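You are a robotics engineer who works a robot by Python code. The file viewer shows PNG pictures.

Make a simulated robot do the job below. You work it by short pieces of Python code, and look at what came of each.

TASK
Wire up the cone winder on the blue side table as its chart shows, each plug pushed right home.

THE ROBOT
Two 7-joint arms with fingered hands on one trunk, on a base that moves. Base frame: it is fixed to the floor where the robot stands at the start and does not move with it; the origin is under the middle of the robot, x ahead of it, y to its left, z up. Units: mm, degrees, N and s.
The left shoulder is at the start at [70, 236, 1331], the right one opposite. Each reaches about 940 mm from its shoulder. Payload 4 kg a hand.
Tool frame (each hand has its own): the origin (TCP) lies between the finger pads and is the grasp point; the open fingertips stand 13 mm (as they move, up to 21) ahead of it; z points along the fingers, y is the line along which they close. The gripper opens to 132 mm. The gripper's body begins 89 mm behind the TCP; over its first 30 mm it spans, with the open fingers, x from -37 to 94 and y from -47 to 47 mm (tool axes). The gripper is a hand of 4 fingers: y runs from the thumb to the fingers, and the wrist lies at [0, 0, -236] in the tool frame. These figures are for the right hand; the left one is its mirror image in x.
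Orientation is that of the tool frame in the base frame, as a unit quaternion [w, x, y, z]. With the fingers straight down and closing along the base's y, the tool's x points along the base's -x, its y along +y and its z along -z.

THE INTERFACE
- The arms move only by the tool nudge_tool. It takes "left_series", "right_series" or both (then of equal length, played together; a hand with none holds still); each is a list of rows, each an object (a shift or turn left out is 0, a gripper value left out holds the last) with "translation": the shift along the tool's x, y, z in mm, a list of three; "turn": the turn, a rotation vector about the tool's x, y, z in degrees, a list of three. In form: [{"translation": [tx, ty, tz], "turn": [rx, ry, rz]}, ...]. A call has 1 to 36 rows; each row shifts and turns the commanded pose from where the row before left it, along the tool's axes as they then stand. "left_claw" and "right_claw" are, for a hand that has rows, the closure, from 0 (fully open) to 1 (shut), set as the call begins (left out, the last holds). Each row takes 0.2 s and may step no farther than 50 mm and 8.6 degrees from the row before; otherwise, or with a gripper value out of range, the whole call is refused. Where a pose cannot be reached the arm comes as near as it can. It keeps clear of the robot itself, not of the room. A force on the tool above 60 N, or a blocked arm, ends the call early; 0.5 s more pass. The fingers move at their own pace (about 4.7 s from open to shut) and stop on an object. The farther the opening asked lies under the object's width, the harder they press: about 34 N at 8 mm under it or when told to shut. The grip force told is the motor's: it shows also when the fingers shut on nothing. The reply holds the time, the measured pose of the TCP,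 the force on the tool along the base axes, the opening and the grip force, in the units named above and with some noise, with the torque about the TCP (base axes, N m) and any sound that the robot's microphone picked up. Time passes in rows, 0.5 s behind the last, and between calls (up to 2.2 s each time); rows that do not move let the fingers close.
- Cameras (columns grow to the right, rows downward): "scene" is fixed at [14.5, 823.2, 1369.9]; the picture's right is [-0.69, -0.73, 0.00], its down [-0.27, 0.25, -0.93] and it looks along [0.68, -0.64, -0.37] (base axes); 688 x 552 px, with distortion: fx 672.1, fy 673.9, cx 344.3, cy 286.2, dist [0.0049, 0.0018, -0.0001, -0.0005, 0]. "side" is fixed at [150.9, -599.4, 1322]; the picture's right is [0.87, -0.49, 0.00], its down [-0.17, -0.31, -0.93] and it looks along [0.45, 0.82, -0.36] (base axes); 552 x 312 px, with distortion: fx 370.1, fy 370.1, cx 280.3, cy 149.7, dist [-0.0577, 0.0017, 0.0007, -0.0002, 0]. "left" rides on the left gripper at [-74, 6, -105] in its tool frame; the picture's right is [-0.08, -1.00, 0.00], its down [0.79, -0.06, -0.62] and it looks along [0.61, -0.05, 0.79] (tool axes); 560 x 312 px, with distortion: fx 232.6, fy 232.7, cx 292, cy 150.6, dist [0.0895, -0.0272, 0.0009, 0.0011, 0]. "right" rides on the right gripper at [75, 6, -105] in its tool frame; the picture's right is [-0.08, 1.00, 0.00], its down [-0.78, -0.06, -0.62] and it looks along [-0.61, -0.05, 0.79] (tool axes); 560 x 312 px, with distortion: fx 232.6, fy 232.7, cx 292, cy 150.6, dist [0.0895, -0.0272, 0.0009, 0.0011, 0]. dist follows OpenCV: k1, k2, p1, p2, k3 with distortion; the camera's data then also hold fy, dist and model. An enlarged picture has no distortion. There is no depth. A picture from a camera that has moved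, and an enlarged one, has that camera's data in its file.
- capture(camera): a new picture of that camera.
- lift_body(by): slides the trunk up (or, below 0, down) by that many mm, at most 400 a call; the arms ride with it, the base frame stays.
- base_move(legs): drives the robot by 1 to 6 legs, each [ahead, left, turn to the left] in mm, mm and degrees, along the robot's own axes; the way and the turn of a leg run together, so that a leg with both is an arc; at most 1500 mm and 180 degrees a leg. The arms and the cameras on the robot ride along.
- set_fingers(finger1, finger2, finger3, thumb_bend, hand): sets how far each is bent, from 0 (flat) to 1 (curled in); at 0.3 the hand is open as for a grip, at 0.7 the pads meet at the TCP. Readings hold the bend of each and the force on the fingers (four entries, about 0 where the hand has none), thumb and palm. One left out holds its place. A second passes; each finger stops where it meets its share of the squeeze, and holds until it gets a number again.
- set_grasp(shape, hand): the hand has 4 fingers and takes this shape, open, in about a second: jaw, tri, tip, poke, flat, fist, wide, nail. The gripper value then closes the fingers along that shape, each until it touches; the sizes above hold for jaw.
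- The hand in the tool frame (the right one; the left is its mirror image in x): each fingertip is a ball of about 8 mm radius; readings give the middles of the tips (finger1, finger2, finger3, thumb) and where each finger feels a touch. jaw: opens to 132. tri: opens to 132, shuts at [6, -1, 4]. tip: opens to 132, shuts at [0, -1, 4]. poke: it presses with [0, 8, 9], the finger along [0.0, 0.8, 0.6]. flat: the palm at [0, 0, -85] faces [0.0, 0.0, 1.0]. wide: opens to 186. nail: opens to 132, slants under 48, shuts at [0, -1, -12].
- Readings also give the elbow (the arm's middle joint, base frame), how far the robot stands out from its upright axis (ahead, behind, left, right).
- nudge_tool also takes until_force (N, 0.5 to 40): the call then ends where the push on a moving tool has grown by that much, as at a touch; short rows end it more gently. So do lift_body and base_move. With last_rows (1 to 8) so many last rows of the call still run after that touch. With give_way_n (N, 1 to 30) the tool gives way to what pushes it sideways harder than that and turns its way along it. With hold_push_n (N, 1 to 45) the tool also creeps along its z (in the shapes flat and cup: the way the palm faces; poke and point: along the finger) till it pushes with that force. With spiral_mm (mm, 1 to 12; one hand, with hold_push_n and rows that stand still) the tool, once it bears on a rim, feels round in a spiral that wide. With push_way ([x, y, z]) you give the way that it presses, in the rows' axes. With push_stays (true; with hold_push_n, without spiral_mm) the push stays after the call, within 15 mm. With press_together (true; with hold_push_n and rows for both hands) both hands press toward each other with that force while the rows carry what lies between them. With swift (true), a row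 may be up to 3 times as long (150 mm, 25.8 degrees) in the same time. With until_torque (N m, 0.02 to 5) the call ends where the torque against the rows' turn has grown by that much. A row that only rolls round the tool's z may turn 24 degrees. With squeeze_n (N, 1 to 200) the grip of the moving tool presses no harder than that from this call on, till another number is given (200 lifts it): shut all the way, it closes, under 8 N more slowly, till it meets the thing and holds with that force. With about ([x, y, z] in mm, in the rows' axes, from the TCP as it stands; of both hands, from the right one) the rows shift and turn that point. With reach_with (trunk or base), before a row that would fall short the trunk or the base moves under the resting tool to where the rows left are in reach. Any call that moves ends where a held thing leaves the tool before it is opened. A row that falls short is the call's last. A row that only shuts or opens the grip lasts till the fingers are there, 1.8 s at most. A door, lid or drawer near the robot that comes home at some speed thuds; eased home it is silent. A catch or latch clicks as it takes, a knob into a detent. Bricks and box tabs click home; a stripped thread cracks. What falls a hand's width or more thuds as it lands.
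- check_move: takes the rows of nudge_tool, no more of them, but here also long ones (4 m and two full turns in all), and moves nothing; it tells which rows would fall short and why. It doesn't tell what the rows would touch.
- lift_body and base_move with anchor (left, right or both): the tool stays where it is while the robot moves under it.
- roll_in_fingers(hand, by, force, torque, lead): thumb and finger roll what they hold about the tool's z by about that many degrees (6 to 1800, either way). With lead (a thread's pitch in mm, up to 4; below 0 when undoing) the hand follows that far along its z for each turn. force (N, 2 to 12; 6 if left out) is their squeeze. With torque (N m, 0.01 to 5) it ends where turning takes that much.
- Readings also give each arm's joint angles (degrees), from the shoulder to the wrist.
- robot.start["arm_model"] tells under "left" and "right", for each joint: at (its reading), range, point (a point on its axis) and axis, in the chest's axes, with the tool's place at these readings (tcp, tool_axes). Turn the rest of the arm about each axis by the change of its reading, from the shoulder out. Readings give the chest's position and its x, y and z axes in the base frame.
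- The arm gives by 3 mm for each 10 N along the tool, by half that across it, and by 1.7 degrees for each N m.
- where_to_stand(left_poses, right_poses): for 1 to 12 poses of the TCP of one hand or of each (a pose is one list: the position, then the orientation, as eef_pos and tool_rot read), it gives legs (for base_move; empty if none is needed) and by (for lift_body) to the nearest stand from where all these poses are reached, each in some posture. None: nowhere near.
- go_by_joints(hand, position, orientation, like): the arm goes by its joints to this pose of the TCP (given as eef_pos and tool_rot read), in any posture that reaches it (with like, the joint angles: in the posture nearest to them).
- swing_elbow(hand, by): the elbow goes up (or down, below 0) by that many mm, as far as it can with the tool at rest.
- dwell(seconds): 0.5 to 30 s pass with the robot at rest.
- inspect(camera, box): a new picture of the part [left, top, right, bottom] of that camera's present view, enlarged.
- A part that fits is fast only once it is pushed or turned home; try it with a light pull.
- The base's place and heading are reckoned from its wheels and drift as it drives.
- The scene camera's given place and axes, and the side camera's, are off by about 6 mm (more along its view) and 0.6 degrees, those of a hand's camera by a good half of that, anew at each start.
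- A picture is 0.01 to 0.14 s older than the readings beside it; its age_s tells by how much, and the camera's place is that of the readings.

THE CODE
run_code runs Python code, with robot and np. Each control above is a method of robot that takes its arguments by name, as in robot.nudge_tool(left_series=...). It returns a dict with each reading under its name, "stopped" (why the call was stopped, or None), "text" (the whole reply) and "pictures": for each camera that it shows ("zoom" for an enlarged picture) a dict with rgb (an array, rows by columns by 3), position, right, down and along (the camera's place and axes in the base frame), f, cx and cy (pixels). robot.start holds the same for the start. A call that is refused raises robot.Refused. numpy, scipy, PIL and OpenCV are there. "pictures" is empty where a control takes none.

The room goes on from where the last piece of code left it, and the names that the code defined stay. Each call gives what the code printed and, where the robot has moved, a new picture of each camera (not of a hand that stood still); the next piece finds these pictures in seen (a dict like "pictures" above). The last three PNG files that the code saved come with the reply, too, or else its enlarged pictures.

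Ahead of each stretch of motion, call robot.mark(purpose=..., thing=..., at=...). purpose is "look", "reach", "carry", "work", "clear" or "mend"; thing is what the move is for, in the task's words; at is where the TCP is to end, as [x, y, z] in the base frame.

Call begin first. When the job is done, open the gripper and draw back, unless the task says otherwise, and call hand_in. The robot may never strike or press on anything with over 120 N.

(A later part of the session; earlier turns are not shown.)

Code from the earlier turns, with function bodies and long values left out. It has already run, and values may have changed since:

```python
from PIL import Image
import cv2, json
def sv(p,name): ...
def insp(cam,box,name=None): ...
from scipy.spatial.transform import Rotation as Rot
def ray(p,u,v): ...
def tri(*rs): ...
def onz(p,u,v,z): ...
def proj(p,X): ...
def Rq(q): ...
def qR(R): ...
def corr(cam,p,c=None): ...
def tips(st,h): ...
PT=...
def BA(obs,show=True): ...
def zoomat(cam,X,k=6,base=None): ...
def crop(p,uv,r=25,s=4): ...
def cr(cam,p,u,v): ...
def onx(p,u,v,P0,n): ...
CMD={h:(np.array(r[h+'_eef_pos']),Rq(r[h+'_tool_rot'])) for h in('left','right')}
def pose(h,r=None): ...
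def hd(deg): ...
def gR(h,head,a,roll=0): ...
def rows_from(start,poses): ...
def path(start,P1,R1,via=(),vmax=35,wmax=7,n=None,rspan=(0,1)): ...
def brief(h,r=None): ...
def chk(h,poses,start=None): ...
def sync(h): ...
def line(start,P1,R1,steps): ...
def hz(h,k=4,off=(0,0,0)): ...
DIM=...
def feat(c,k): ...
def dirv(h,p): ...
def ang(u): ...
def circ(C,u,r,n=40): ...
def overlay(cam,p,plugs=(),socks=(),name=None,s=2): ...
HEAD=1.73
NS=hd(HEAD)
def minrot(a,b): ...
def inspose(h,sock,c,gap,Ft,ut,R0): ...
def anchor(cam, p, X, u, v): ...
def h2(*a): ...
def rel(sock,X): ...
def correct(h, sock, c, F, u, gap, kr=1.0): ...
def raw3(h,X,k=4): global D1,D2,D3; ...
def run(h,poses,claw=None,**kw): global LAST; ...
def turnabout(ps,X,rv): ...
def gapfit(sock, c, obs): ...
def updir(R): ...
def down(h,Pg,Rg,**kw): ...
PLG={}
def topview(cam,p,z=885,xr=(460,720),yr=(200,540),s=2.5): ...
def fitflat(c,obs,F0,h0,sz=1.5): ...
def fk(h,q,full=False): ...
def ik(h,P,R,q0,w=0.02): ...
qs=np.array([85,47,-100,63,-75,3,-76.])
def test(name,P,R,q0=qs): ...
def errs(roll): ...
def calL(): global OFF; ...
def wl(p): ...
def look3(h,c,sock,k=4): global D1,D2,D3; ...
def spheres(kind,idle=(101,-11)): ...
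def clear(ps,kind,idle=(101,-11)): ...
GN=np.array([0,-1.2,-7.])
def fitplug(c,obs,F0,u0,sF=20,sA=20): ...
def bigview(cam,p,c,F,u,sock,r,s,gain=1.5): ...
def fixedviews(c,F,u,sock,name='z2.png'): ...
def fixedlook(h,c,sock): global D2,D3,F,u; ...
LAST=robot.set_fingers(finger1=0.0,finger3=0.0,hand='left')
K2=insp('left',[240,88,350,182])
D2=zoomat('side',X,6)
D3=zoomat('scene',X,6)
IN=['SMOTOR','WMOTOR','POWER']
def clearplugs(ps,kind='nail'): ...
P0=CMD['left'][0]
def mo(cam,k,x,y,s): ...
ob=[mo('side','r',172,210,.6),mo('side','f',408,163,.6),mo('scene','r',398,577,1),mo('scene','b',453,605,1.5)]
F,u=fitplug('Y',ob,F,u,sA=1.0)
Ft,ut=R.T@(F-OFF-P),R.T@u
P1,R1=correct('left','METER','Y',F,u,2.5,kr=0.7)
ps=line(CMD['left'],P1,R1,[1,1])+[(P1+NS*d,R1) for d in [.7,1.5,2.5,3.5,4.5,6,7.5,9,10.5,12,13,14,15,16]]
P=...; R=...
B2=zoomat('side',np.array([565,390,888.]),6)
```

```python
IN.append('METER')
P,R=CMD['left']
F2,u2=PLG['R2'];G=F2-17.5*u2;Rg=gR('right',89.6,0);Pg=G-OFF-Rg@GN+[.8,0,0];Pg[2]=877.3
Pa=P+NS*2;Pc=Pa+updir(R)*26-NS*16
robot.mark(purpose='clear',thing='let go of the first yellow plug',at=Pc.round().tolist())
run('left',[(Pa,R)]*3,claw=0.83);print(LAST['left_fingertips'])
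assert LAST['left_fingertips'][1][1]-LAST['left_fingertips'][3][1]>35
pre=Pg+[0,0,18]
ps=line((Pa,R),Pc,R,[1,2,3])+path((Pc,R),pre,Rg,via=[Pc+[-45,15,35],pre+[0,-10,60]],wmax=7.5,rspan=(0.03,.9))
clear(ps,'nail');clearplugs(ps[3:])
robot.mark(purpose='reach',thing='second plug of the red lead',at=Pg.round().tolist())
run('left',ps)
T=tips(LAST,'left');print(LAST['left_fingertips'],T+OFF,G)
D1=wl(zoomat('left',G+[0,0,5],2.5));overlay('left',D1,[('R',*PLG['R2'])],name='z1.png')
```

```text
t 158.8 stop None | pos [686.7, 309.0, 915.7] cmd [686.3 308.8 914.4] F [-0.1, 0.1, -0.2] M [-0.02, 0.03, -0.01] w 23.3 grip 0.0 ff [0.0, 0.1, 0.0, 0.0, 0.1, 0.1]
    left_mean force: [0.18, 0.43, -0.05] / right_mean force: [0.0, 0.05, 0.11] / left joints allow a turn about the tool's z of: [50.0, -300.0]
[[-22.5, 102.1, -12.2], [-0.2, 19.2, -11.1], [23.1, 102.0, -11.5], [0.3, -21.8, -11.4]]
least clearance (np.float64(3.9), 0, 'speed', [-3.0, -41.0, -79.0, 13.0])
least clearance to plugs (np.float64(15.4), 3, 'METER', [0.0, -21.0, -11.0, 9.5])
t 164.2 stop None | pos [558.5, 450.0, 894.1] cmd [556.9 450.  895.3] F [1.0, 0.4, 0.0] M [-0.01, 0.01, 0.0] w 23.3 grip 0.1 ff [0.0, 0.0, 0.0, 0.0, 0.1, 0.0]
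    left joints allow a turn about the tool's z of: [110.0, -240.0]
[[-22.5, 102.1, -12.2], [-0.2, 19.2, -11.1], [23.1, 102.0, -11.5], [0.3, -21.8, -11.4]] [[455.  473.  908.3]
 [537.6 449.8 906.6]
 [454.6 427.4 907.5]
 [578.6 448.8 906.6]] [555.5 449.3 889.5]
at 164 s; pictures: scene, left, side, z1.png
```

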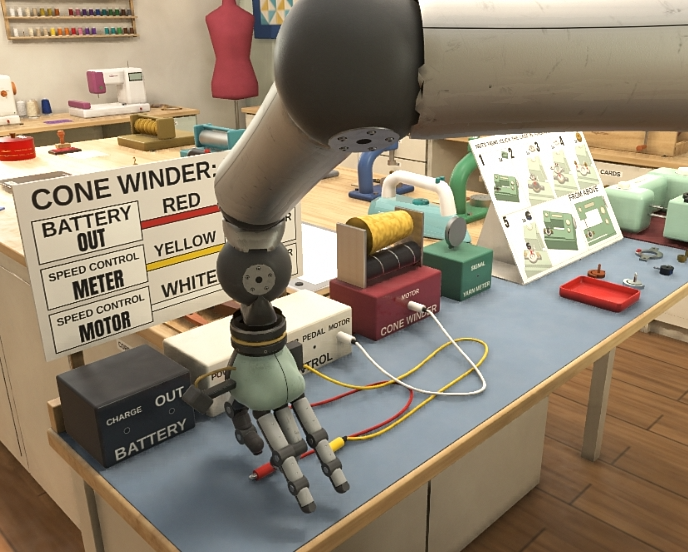

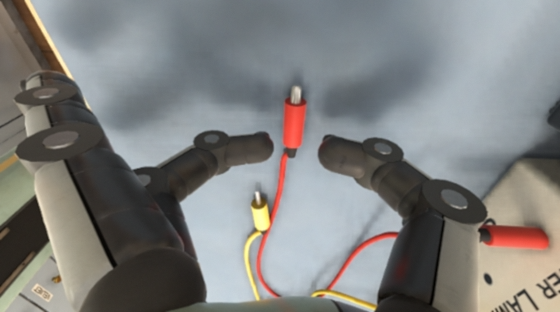

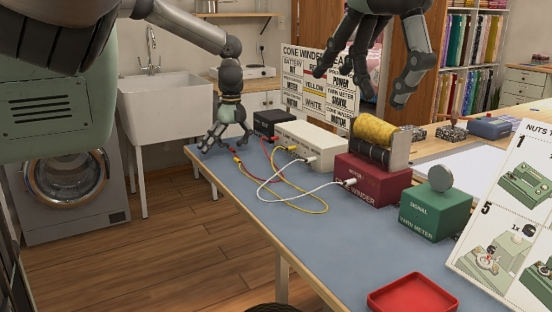

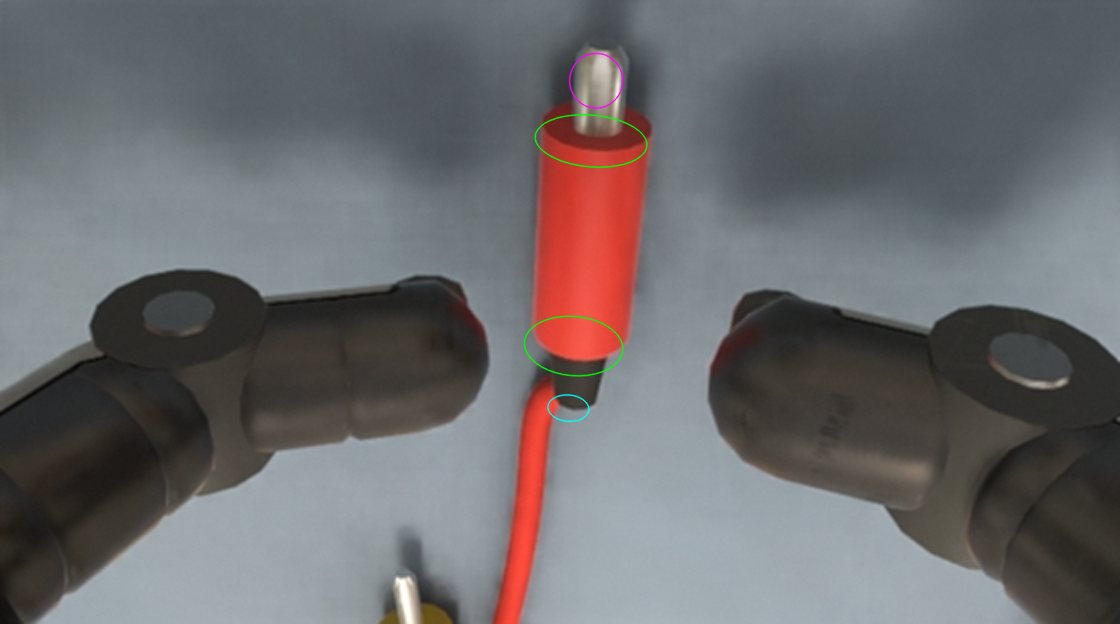

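```python
def nailpick(Pg,Rg,purpose):
    global LAST,K2,D2,D3
    down('left',Pg,Rg)
    P,R=CMD['left'];P=P+[0,0,-.7]
    run('left',[(P,R)]*7,claw=1.0,squeeze_n=20);print(LAST['left_fingertips'])
    if LAST['left_finger forces'][1]<12: run('left',[(P,R)]*3)
    LAST=robot.set_fingers(finger1=0.0,finger3=0.0,hand='left');brief('left')
    robot.mark(**purpose)
    run('left',line((P,R),P+[0,0,25],R,[6,8,8]));print(LAST['left_fingertips'])
    K2=insp('left',[240,88,350,182]);sv(K2,'z1.png')
    X=pose('left')[0]+[0,0,9]
    D2=zoomat('side',X,6);sv(D2,'z2.png');D3=zoomat('scene',X,6);sv(D3,'z3.png')
nailpick(Pg+[0,.6,0],Rg,dict(purpose='carry',thing='red plug to the battery OUT socket',at=[660,497,913]))
```

```text
t 166.8 stop stopped in row 10 (left hand): the force on the tool changed by as much as was asked; the commanded pose now lies on the row's line, as far along as the tool got | pos [556.4, 449.8, 876.6] cmd [556.9 450.6 876.6] F [0.9, -0.8, 0.4] M [-0.02, 0.0, 0.0] w 23.5 grip 0.1 ff [0.0, 0.1, 0.1, 0.0, 0.5, 0.0]
    left_touch: [-, -, -, [0.3, -21.8, -3.9]] / left joints allow a turn about the tool's z of: [110.0, -240.0] / stopped in row 10 (left hand): the force on the tool changed by as much as was asked; the commanded pose now lies on the row's line, as far along as the tool got
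[[454.4 472.8 888.3]
 [537.1 450.1 887.6]
 [454.2 427.2 887.5]
 [576.9 449.8 889.3]]
t 169.4 stop None | pos [554.1, 450.7, 879.0] cmd [556.9 450.6 875.9] F [-2.6, 0.6, 6.7] M [0.0, 0.62, 0.12] w 5.4 grip 20.1 ff [3.2, 15.9, 3.4, 0.0, 16.1, 0.0]
    left_mean force: [-2.43, 0.17, 5.55] / left_touch: [[-23.1, 96.1, 0.3], [-0.5, 5.0, -10.2], [22.8, 96.0, -0.5], [0.6, -5.6, -10.5]] / right_mean force: [0.03, 0.13, -0.03] / left joints allow a turn about the tool's z of: [110.0, -240.0]
[[-22.8, 96.3, -7.0], [0.3, 10.4, -11.8], [22.4, 95.8, -7.2], [-0.1, -12.6, -12.2]]
t 170.3 stop None | pos [558.2, 449.9, 876.5] cmd [556.9 450.6 875.9] F [0.6, 0.4, 2.4] M [0.01, 0.01, 0.01] w 103.5 grip 16.8 ff [0.0, 17.1, 0.0, 0.0, 17.0, 0.1]
    left_mean force: [-0.88, -0.15, 3.6] / left_touch: [-, [-0.3, 5.0, -10.1], -, [0.1, -6.5, -11.3]] / right_mean force: [0.11, -0.08, -0.33]
t 171.3 stop None | pos [555.8, 451.0, 900.4] cmd [556.9 450.6 900.9] F [-0.9, 0.2, -0.7] M [0.0, -0.01, 0.01] w 102.8 grip 15.5 ff [0.0, 16.1, 0.0, 0.0, 15.9, 0.1]
    left_touch: [-, [0.3, 4.8, -9.9], -, [-1.0, -5.8, -10.7]] / left joints allow a turn about the tool's z of: [110.0, -240.0]
[[-23.8, 102.9, -12.2], [0.3, 10.4, -11.8], [22.7, 103.9, -13.0], [-0.1, -12.6, -12.2]]
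at 171 s; pictures: scene, left, side, z1.png, z2.png, z3.png
```

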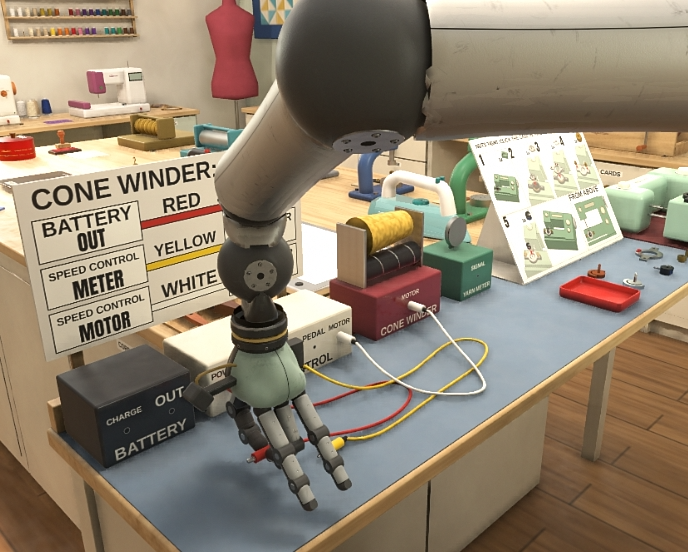

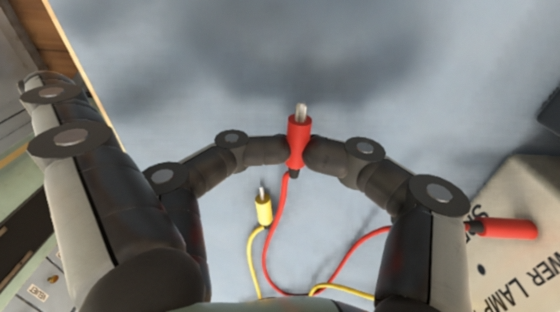

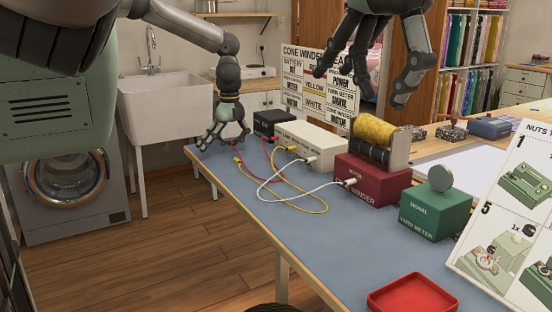

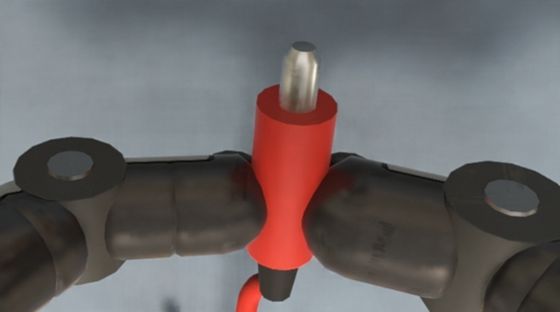

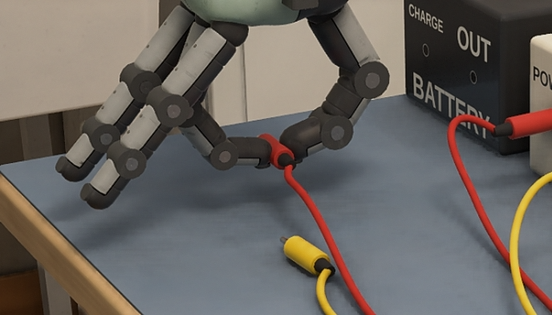

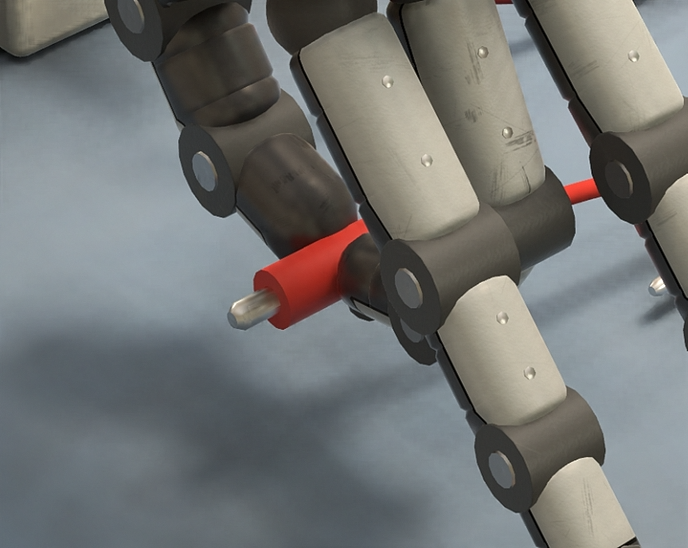

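```python
DIM['R'].update(pin=9.2)
P,R=pose('left');k=wl(K2)
F,u=fitplug('R',[('left',k,'t',304,46,1),('left',k,'f',297,104,1),('left',k,'r',280,248,1.5),('left',k,'fe',297,125,.7),('left',k,'fe',256.5,101,.7),('left',k,'fe',337.5,108,.7),('left',k,'re',280,270,1),
('side',D2,'r',281,157,2),('scene',D3,'t',233,320,2),('scene',D3,'f',270,300,2)],P+OFF+R@[-17,-2,-9],hd(90))
Ft,ut=R.T@(F-OFF-P),R.T@u;print(Ft,ut*100)
R1=gR('right',HEAD,0,35);P1=PT['OUT']-NS*8-R1@(Ft+9.2*ut)-OFF+[0,1,0]
P0=CMD['left'][0]
ps=path(CMD['left'],P1,R1,via=[P0+[8,18,18],P1+[-50,6,6]],wmax=7.5,rspan=(0,.88))
end=[(P1+NS*17.2,R1)]
clear(ps,'nail',(103,-12));clear(end,'nail',(103,-12));clearplugs(ps+end);chk('left',ps+[(P1+NS*25,R1)])
```

```text
front [555.8 467.7 912.3] head,pitch [89.3 -0.5] res [ 0.1 -0.2  0.1 -0.4 -0.3 -0.9 -0.5 -0.8 -0.8 -1.   1.6  0.9 -1.2  0.7
  0.7  0.3] sd [0.1 0.2 0.3 0.4 0.5]
[-17.4  -1.7 -10.6] [-100.    -0.6    1.1]
least clearance (np.float64(11.2), 18, 'battery', [-23.0, 103.0, -12.0, 8.5])
least clearance (np.float64(4.6), 0, 'battery', [-3.0, -40.0, -18.0, 10.5])
least clearance to plugs (np.float64(2.2), 18, 'POWER', [3.0, -56.0, -48.0, 11.5])
every row is in reach
left fingertips at the last pose, as now bent (base frame): [[705.0, 579.0, 984.0], [685.0, 502.0, 930.0], [659.0, 577.0, 985.0], [685.0, 482.0, 918.0]]
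at 171 s; pictures: scene, side
```

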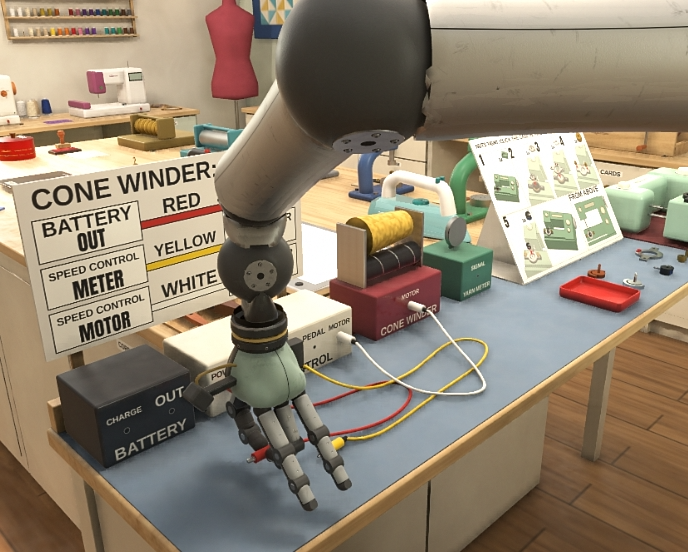

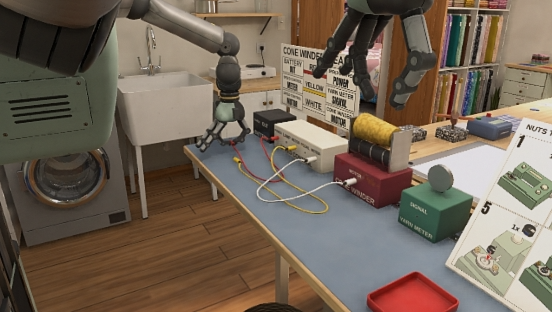

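```python
robot.mark(purpose='carry',thing='red plug to the battery OUT socket',at=P1.round().tolist())
run('left',ps);print(LAST['left_joint angles'])
fixedlook('left','R','OUT');print(ang(u));sv(D3,'z3.png')
```

```text
t 175.6 stop None | pos [661.7, 497.7, 913.9] cmd [660.4 499.4 913.8] F [0.4, 1.1, -0.2] M [0.02, 0.01, 0.01] w 102.8 grip 16.4 ff [0.0, 16.0, 0.1, 0.1, 16.0, 0.0]
    left_touch: [-, [-0.7, 5.5, -9.2], -, [-0.3, -5.9, -11.0]] / left joints allow a turn about the tool's z of: [30.0, -320.0]
[93.9, 31.0, -134.7, 64.7, -73.4, -7.7, -141.0]
front rel by readings [-15.9  -0.8   0.3]
[ 1.8 -0.3]
at 176 s; pictures: scene, left, side, z2.png, z3.png
```

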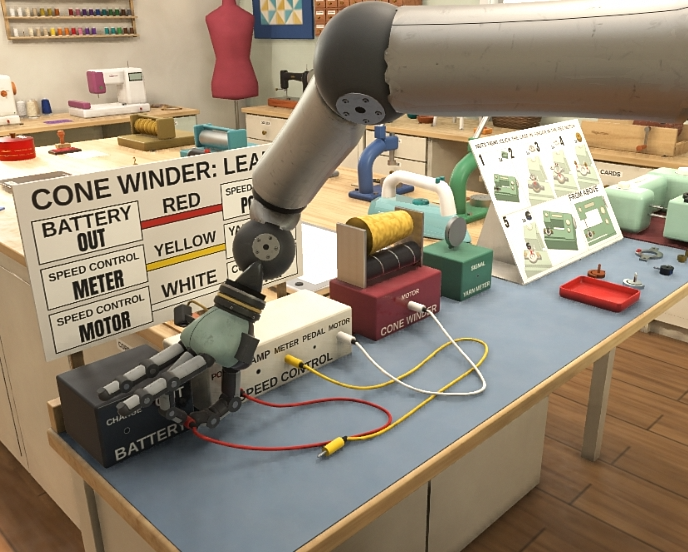

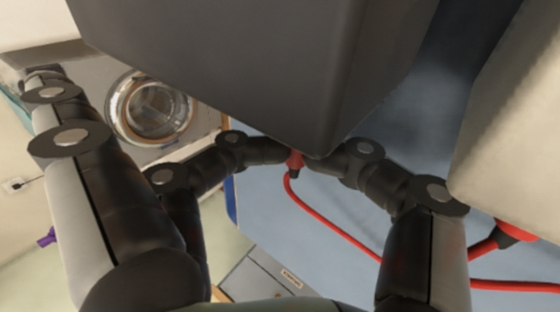

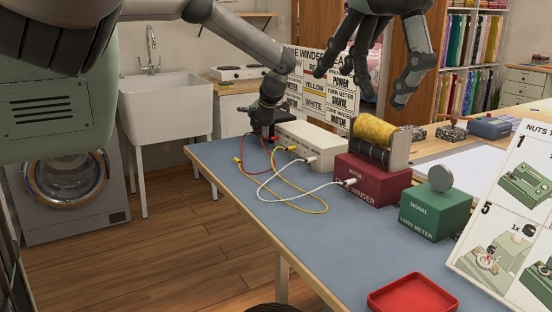

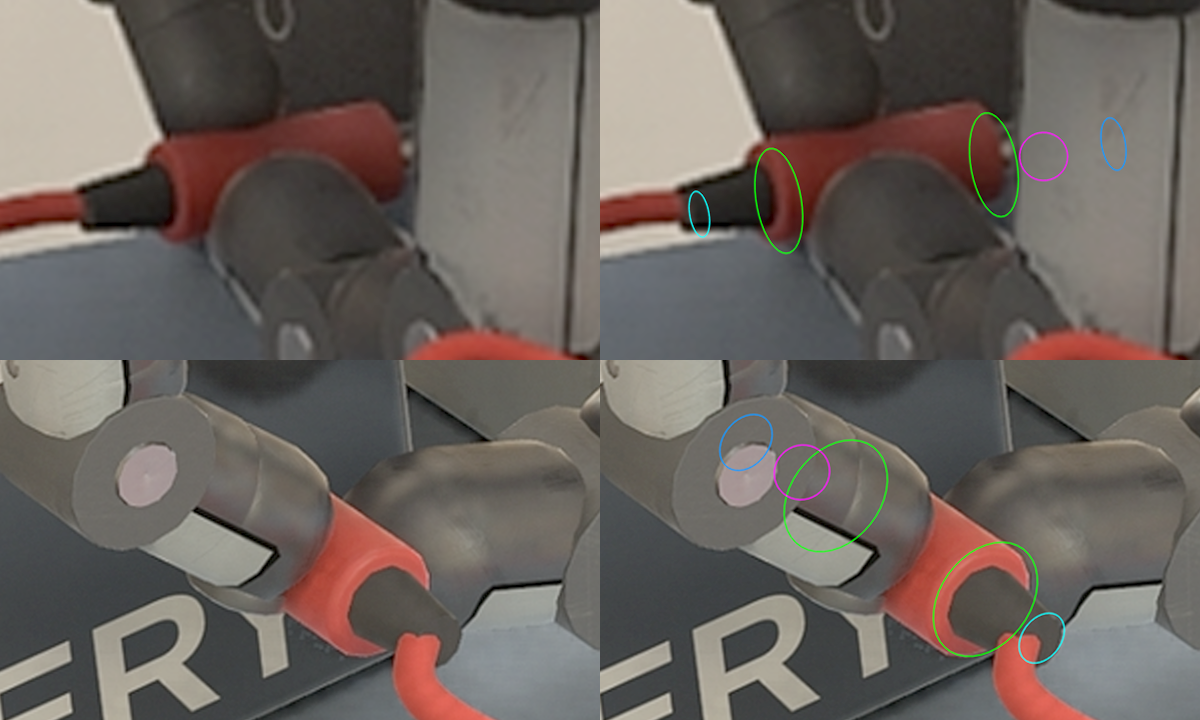

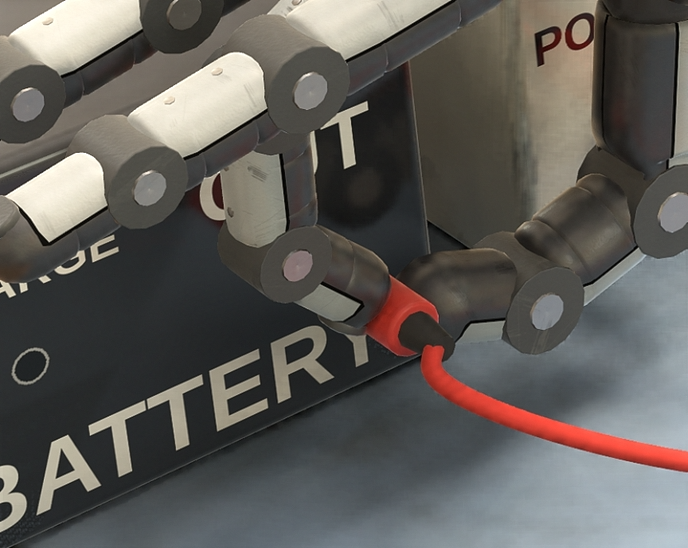

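```python
ob=[mo('side','r',169,192,.6),mo('side','f',382,151,.6),mo('scene','r',379,600,1),mo('scene','b',434,638,1.5)]
P,R=pose('left');F,u=fitplug('R',ob,F,u,sA=1.0)
print('tip rel',rel('OUT',F+u*9.2));Ft,ut=R.T@(F-OFF-P),R.T@u
P1,R1=correct('left','OUT','R',F,u,2.5,kr=0.7)
robot.mark(purpose='work',thing='push the red plug into the battery OUT socket',at=(P1+NS*12).round().tolist())
ps=line(CMD['left'],P1,R1,[1,1])+[(P1+NS*d,R1) for d in [.7,1.5,2.5,3.5,4.5,6,7.5,9,10,11,12,13]]
run('left',ps,until_force=6)
fixedlook('left','R','OUT')
```

```text
front [676.7 491.3 924.1] head,pitch [2.  0.4] res [-0.4 -0.1  0.2  0.6 -0.3 -0.4  0.3  0.3] sd [0.2 0.4 0.3 0.8 0.6]
tip rel [-7.5  0.5  1.5]
t 178.6 stop stopped in row 12 (left hand): the force on the tool changed by as much as was asked; the commanded pose now lies on the row's line, as far along as the tool got | pos [672.6, 499.1, 914.1] cmd [671.3 499.2 912.5] F [-1.1, -1.2, -1.7] M [-0.01, 0.02, -0.02] w 102.8 grip 16.4 ff [0.1, 15.4, 0.1, 0.0, 17.2, 0.0]
    left_touch: [-, [-0.6, 4.9, -10.6], -, [0.2, -7.3, -10.6]] / left joints allow a turn about the tool's z of: [30.0, -320.0] / stopped in row 12 (left hand): the force on the tool changed by as much as was asked; the commanded pose now lies on the row's line, as far along as the tool got
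front rel by readings [-5.7  1.6  1.6]
at 179 s; pictures: scene, left, side, z2.png
```

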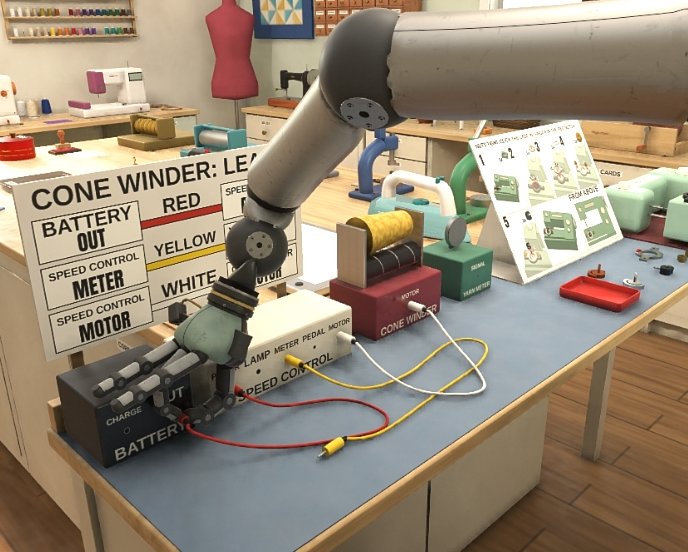

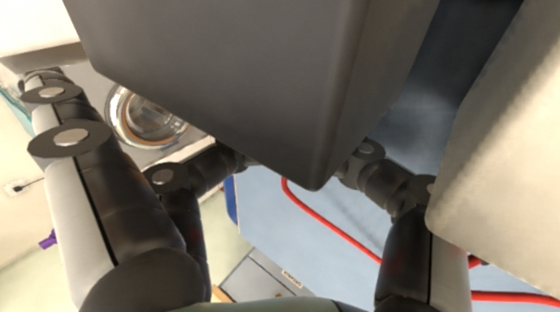

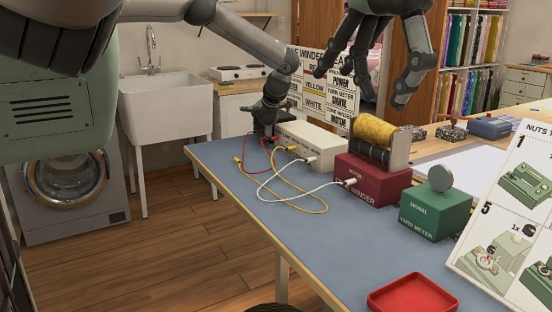

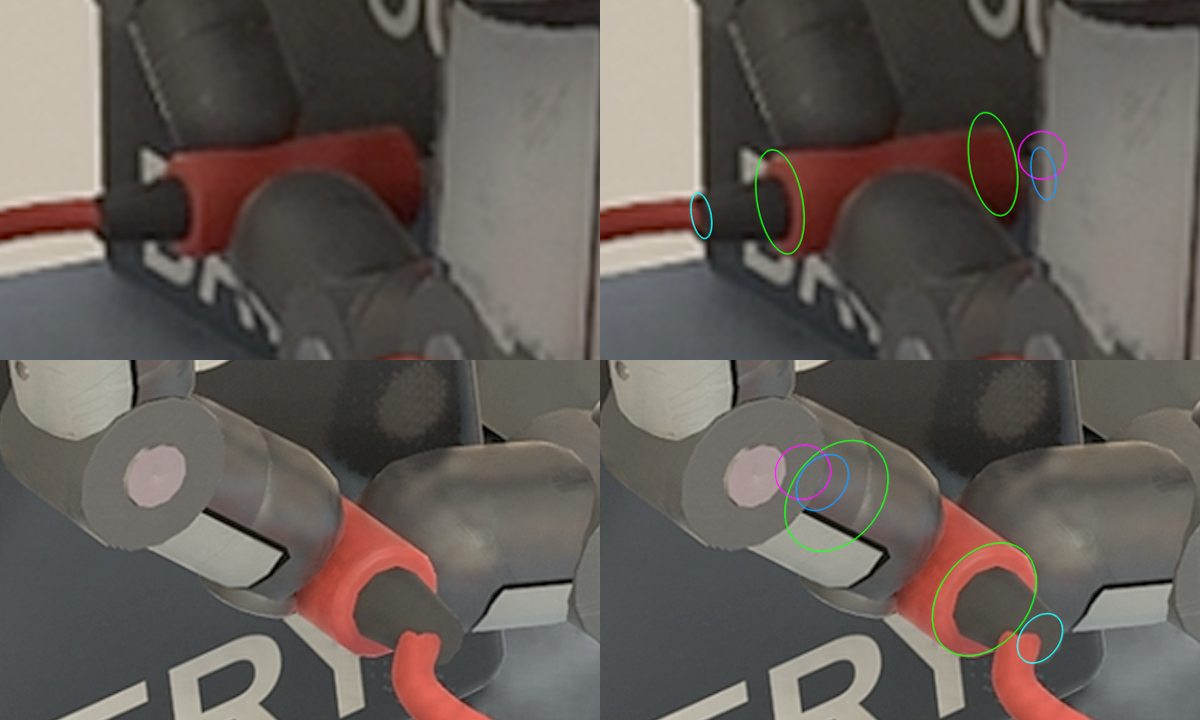

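```python
P,R=CMD['left'];P=P+[0,-.6,-.8]
run('left',[(P+NS*d,R) for d in [1.5,3.5,5.5,7.5,9,10,11,12,12]],until_force=17)
if 'snap' in LAST['text']:
    P,R=CMD['left']
    robot.mark(purpose='work',thing='light pull on the seated red plug',at=(P-NS*9).round().tolist())
    run('left',[(P-NS*d,R) for d in [4,7.5,9,9]])
fixedlook('left','R','OUT')
A1=zoomat('scene',np.array([535,360,888.]),5);sv(A1,'z1.png');B2=zoomat('side',np.array([565,370,888.]),6);sv(B2,'z3.png')
```

```text
t 180.5 stop None | pos [678.4, 499.6, 913.4] cmd [683.3 499.  911.7] F [-12.6, -2.4, 0.9] M [0.01, -0.1, -0.11] w 102.8 grip 17.7 ff [0.1, 16.3, 0.1, 0.0, 18.1, 0.0]
    left_touch: [-, [-0.9, 5.8, -10.4], -, [-0.3, -7.0, -11.1]] / left joints allow a turn about the tool's z of: [30.0, -330.0] / heard: snap
t 181.4 stop None | pos [678.0, 498.4, 913.9] cmd [674.3 498.7 911.7] F [2.5, 0.4, -0.2] M [0.0, 0.04, 0.04] w 102.7 grip 15.8 ff [0.1, 16.0, 0.0, 0.0, 15.1, 0.1]
    left_touch: [-, [-0.4, 5.2, -9.6], -, [0.2, -5.4, -10.9]] / left joints allow a turn about the tool's z of: [30.0, -320.0]
front rel by readings [-0.3  0.7  1.4]
at 181 s; pictures: scene, left, side, z2.png, z1.png, z3.png
```

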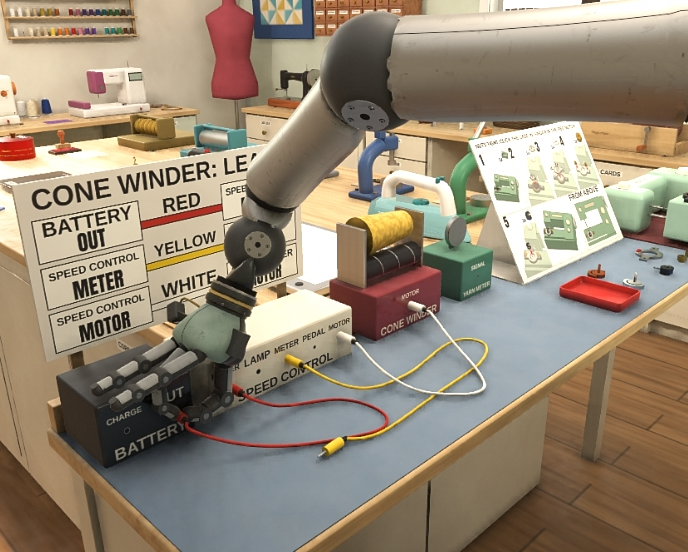

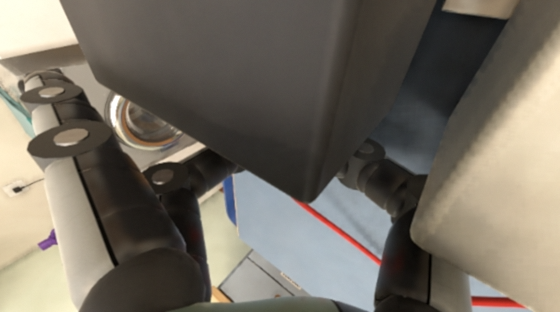

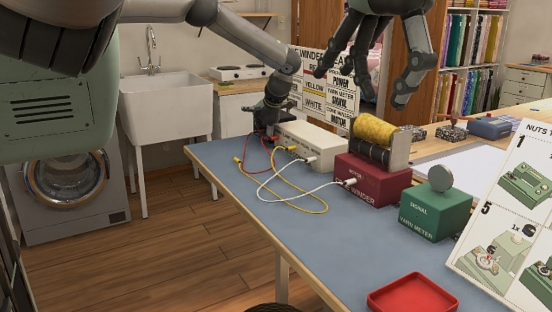

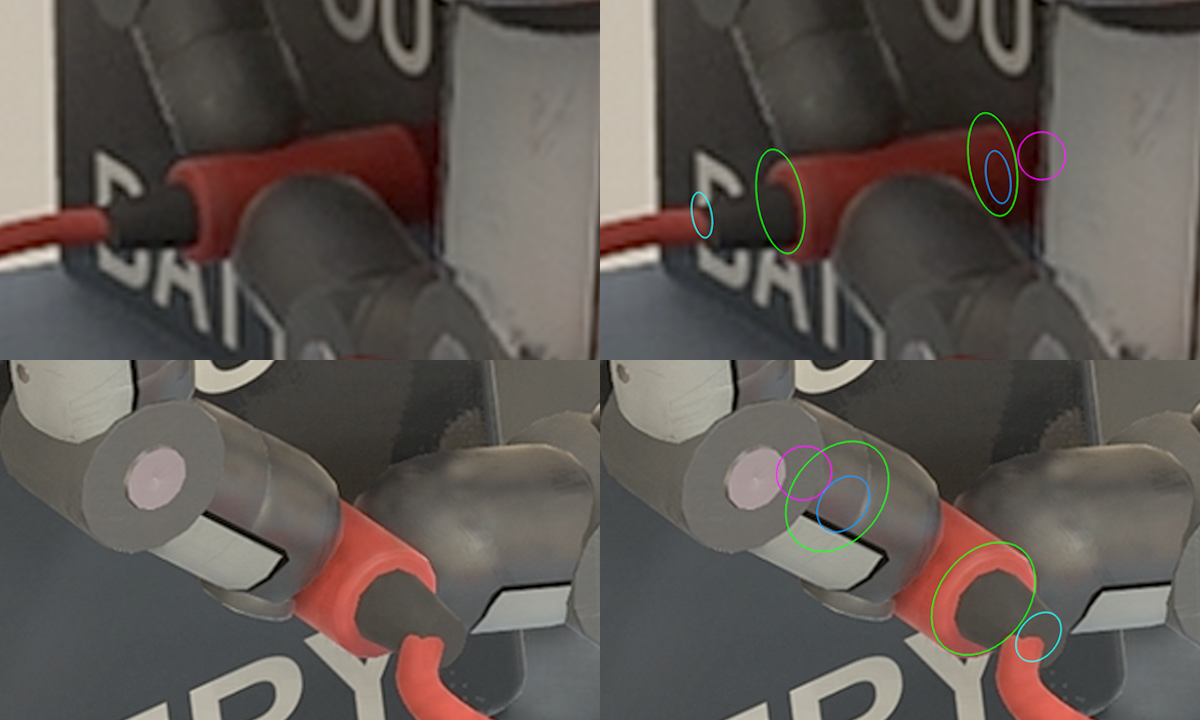

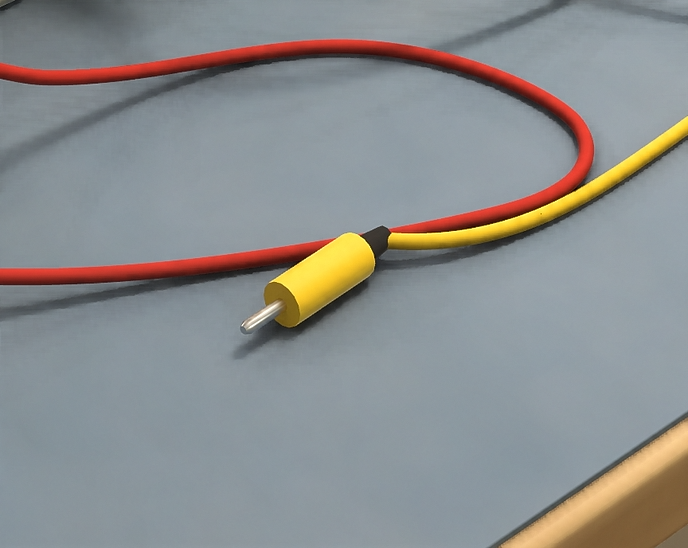

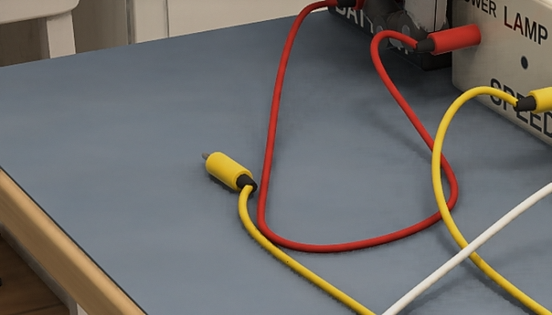

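```python
IN.append('OUT')
PLG['Y2']=fitflat('Y',[('scene',A1,'t',243,329,1.5),('scene',A1,'f',282,304,1),('scene',A1,'b',384,236,2),('side',B2,'r',241,179,1),('side',B2,'b',249,185,1)],[534,380,889.],96,sz=.5)
Tv=insp('scene',[170,350,440,500]);Bs=zoomat('side',np.array([590,370,900.]),5)
Image.fromarray(topview('scene',Tv,z=884)).save('z1.png')
def redness(p):
    a=np.asarray(p['rgb']).astype(float);return cv2.distanceTransform(((a[...,0]-np.maximum(a[...,1],a[...,2]))>0.42*a[...,0]).astype(np.uint8),cv2.DIST_L2,3)
m1,m2=redness(Tv),redness(Bs)
g=np.stack(np.meshgrid(np.arange(520,665,1.5),np.arange(230,500,1.5),np.arange(883.5,926,1.5),indexing='ij'),-1).reshape(-1,3)
def samp(m,cam,p,g):
    q=corr(cam,p);X=g-q['position'];d=X@q['along'];uu=(X@q['right']/d*q['f']+q['cx']).round().astype(int);vv=(X@q['down']/d*q['f']+q['cy']).round().astype(int)
    ok=(uu>=0)&(vv>=0)&(uu<m.shape[1])&(vv<m.shape[0]);o=np.zeros(len(g));o[ok]=m[vv[ok],uu[ok]];return o
RC=g[(samp(m1,'scene',Tv,g)>1.8)&(samp(m2,'side',Bs,g)>1.5)]
for y in range(320,411,10):
    s=RC[np.abs(RC[:,1]-y)<1.6];print(y,[a.mean(0).round(1).tolist() for a in(s[s[:,0]<585],s[s[:,0]>=585]) if len(a)])
F2,u2=PLG['Y2'];G=F2-17.5*u2;print(G)
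q=test('pick rear',[515,363,878],gR('left',98,0),qs+[0,15,0,30,0,0,200])
for roll in(22,28,33): test('signal',PT['SIGNAL']+[-8,-6,-10],gR('left',HEAD,0,roll),qs+[0,-50,-30,-10,30,50,130])
```

```text
front [534.9 379.9 889. ] head 95.0 res [-0.2  0.3 -0.  -0.   0.9  0.3 -0.5 -0.8  1.  -0.2 -0.4]
320 [[533.8, 319.9, 885.5], [636.3, 320.0, 887.0]]
330 [[538.6, 329.6, 885.6], [639.4, 329.6, 887.7]]
340 [[637.8, 340.6, 892.5]]
350 [[639.2, 350.2, 894.7]]
360 [[553.8, 359.6, 884.6], [638.6, 359.8, 898.5]]
370 [[559.3, 370.2, 885.3], [638.6, 370.4, 902.8]]
380 [[563.8, 379.7, 885.8], [637.5, 379.8, 908.0]]
390 [[569.3, 389.8, 886.5], [635.9, 389.8, 915.0]]
400 [[574.8, 400.2, 888.0], [635.6, 400.3, 922.4]]
410 [[579.8, 410.0, 889.6], [658.4, 408.9, 925.3]]
[536.5 362.5 889. ]
pick rear [  79.3   63.3 -102.4  104.1  -69.6   -9.9  137.7] err 0.0 elbow [ 312.4  530.2 1293.1]
signal [  84.4  -19.7 -129.9   28.5  -40.2   38.9   72.7] err 0.0 elbow [ 447.6   93.7 1282.2]
signal [  83.9  -12.8 -121.6   36.2  -38.1   33.    69.6] err 0.0 elbow [ 461.5  130.6 1281.5]
signal [  82.6   -8.1 -117.6   40.8  -34.9   30.6   68.1] err 0.0 elbow [ 467.6  156.9 1275.3]
at 181 s; pictures: z1.png
```

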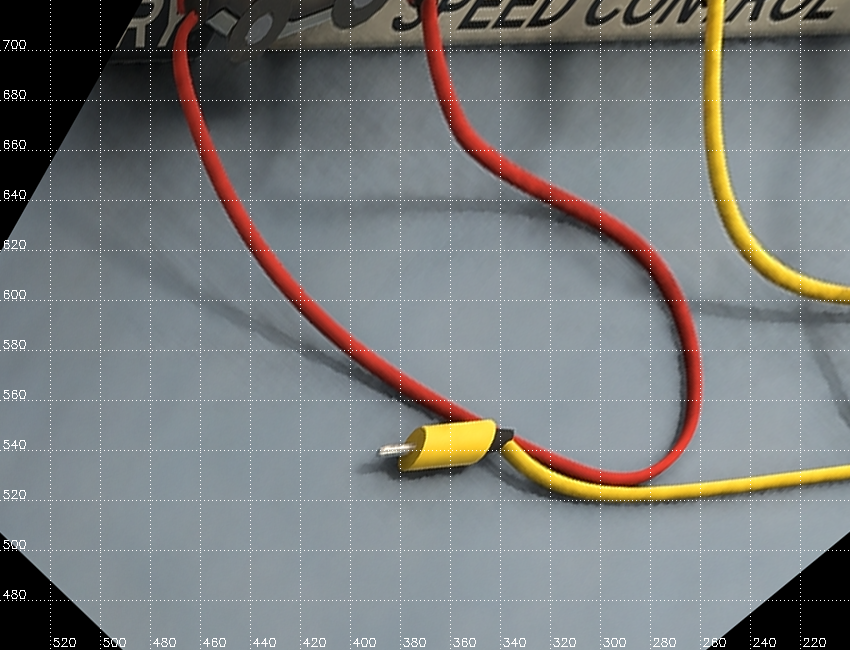

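```python
P,R=CMD['left']
Pa=P+NS*1.5+R[:,1]*1.5;Pc=Pa+np.array([-16,-9,25.])
Rs=gR('right',270,0,4)
ball=np.array([0,19.2,-11.1])
pre=np.array([551.0,362.8,880.3+27])-OFF-Rs@ball
pp=path((Pc,R),pre,R,via=[Pc+[-60,-15,50],pre+[0,15,95],pre+[0,0,50]],n=27)
ps=line((Pa,R),Pc,R,[1,2,3])
dR0=gR('right',HEAD,0,35).T@R
for i,(p_,_) in enumerate(pp):
    x=min((i+1)/23,1);e=0.5*x+0.5*(3*x*x-2*x**3);er=min(e*2.5,1)
    ps.append((p_,gR('right',HEAD+(270-HEAD)*e,0,35-31*er)@Rot.from_rotvec(Rot.from_matrix(dR0).as_rotvec()*(1-er)).as_matrix()))
print(max(np.linalg.norm(r_['turn']) for r_ in rows_from((Pa,R),ps)))
clear(ps,'nail');clearplugs(ps[3:]);clearplugs([(Pa,R)]+ps[:3]);print(min((spheres('nail')[:,:3]@b.T+a)[:,2].min() for a,b in ps[3:-4]))
IN2=IN[:];IN[:]=['POWER'];clearplugs([(Pa,R)]+ps[:4]);IN[:]=IN2
Ri=gR('left',HEAD,0,30)
chk('left',ps+[(np.array([515,363,877.]),gR('left',97,0)),(np.array([560,100,1000.]),gR('left',45,0,15)),(PT['SIGNAL']+[-45,-6,-10],Ri),(PT['SIGNAL']+[-6,-6,-10],Ri)])
```

```text
14.581496117522011
least clearance (np.float64(4.4), 6, 'speed', [-3.0, -56.0, -48.0, 11.5])
least clearance to plugs (np.float64(4.6), 24, 'POWER', [23.0, 101.0, -11.0, 8.5])
least clearance to plugs (np.float64(1.1), 1, 'POWER', [-3.0, -56.0, -48.0, 11.5])
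925.8508718110077
least clearance to plugs (np.float64(1.1), 1, 'POWER', [-3.0, -56.0, -48.0, 11.5])
every row is in reach
left fingertips at the last pose, as now bent (base frame): [[690.0, -251.0, 975.0], [711.0, -171.0, 928.0], [736.0, -250.0, 977.0], [711.0, -150.0, 918.0]]
at 181 s; pictures: scene, side
```

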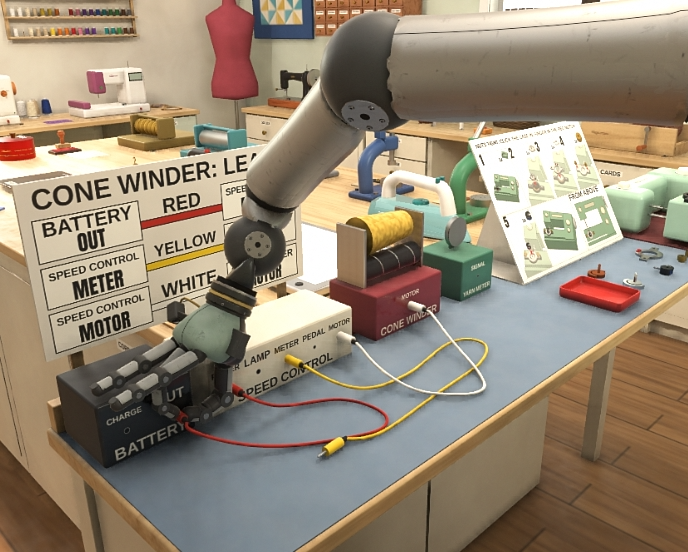

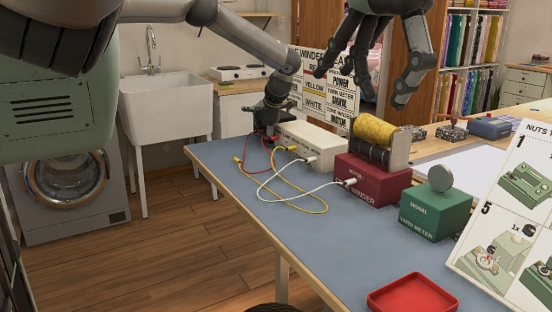

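```python
Pc=Pa+np.array([-28,-4,26.])
pp=path((Pc,R),pre,R,via=[Pc+[-70,-10,45],pre+[-25,15,100],pre+[-8,0,50]],n=27)
ps=line((Pa,R),Pc,R,[1,2,3,3])
for i,(p_,_) in enumerate(pp):
    x=min(i/23,1);e=0.35*x+0.65*(3*x*x-2*x**3);er=min(e*2.5,1)
    ps.append((p_,gR('right',HEAD+(270-HEAD)*e,0,35-31*er)@Rot.from_rotvec(Rot.from_matrix(dR0).as_rotvec()*(1-er)).as_matrix()))
clear(ps[2:],'nail');clearplugs(ps[4:])
robot.mark(purpose='clear',thing='let go of the second red plug',at=Pc.round().tolist())
run('left',[(Pa,R)]*3,claw=0.83);print(LAST['left_fingertips'])
assert LAST['left_fingertips'][1][1]-LAST['left_fingertips'][3][1]>35
robot.mark(purpose='reach',thing='second plug of the yellow lead',at=[516,363,877])
run('left',ps,swift=True)
T=tips(LAST,'left');print(LAST['left_joint angles'],T+OFF,G)
D1=wl(zoomat('left',G+[0,0,8],2));overlay('left',D1,[('Y',*PLG['Y2'])],name='z1.png')
D2=zoomat('side',G+[40,0,25],5);Image.fromarray(cv2.resize(D2['rgb'].astype(np.uint8),None,fx=2,fy=2,interpolation=cv2.INTER_CUBIC)).save('z2.png')
```

```text
least clearance (np.float64(24.7), 0, 'battery', [-23.0, 101.0, -11.0, 8.5])
least clearance to plugs (np.float64(5.3), 24, 'POWER', [23.0, 101.0, -11.0, 8.5])
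t 182.5 stop None | pos [677.5, 499.5, 913.8] cmd [675.8 500.  912.5] F [0.1, 0.2, -0.3] M [-0.03, -0.01, -0.02] w 17.5 grip 0.1 ff [0.0, 0.0, 0.0, 0.0, 0.1, 0.1]
    left_mean force: [0.5, -0.89, 0.1] / right_mean force: [-0.01, 0.15, -0.02] / left joints allow a turn about the tool's z of: [30.0, -330.0]
[[-23.2, 101.0, -11.1], [0.6, 16.8, -10.6], [23.3, 103.0, -12.7], [0.1, -19.8, -13.4]]
t 189.0 stop None | pos [536.3, 362.7, 893.3] cmd [534.4 363.4 893.7] F [0.8, -0.2, 0.0] M [0.01, -0.01, 0.01] w 22.8 grip 0.1 ff [0.0, 0.0, 0.1, 0.1, 0.1, 0.1]
    left joints allow a turn about the tool's z of: [310.0, -40.0]
[85.4, 63.6, -107.9, 105.7, -66.0, -10.4, 130.8] [[636.9 338.8 913.6]
 [552.2 362.  907. ]
 [636.3 385.8 914.3]
 [512.3 361.5 904.2]] [536.5 362.5 889. ]
at 189 s; pictures: scene, left, side, z1.png, z2.png
```

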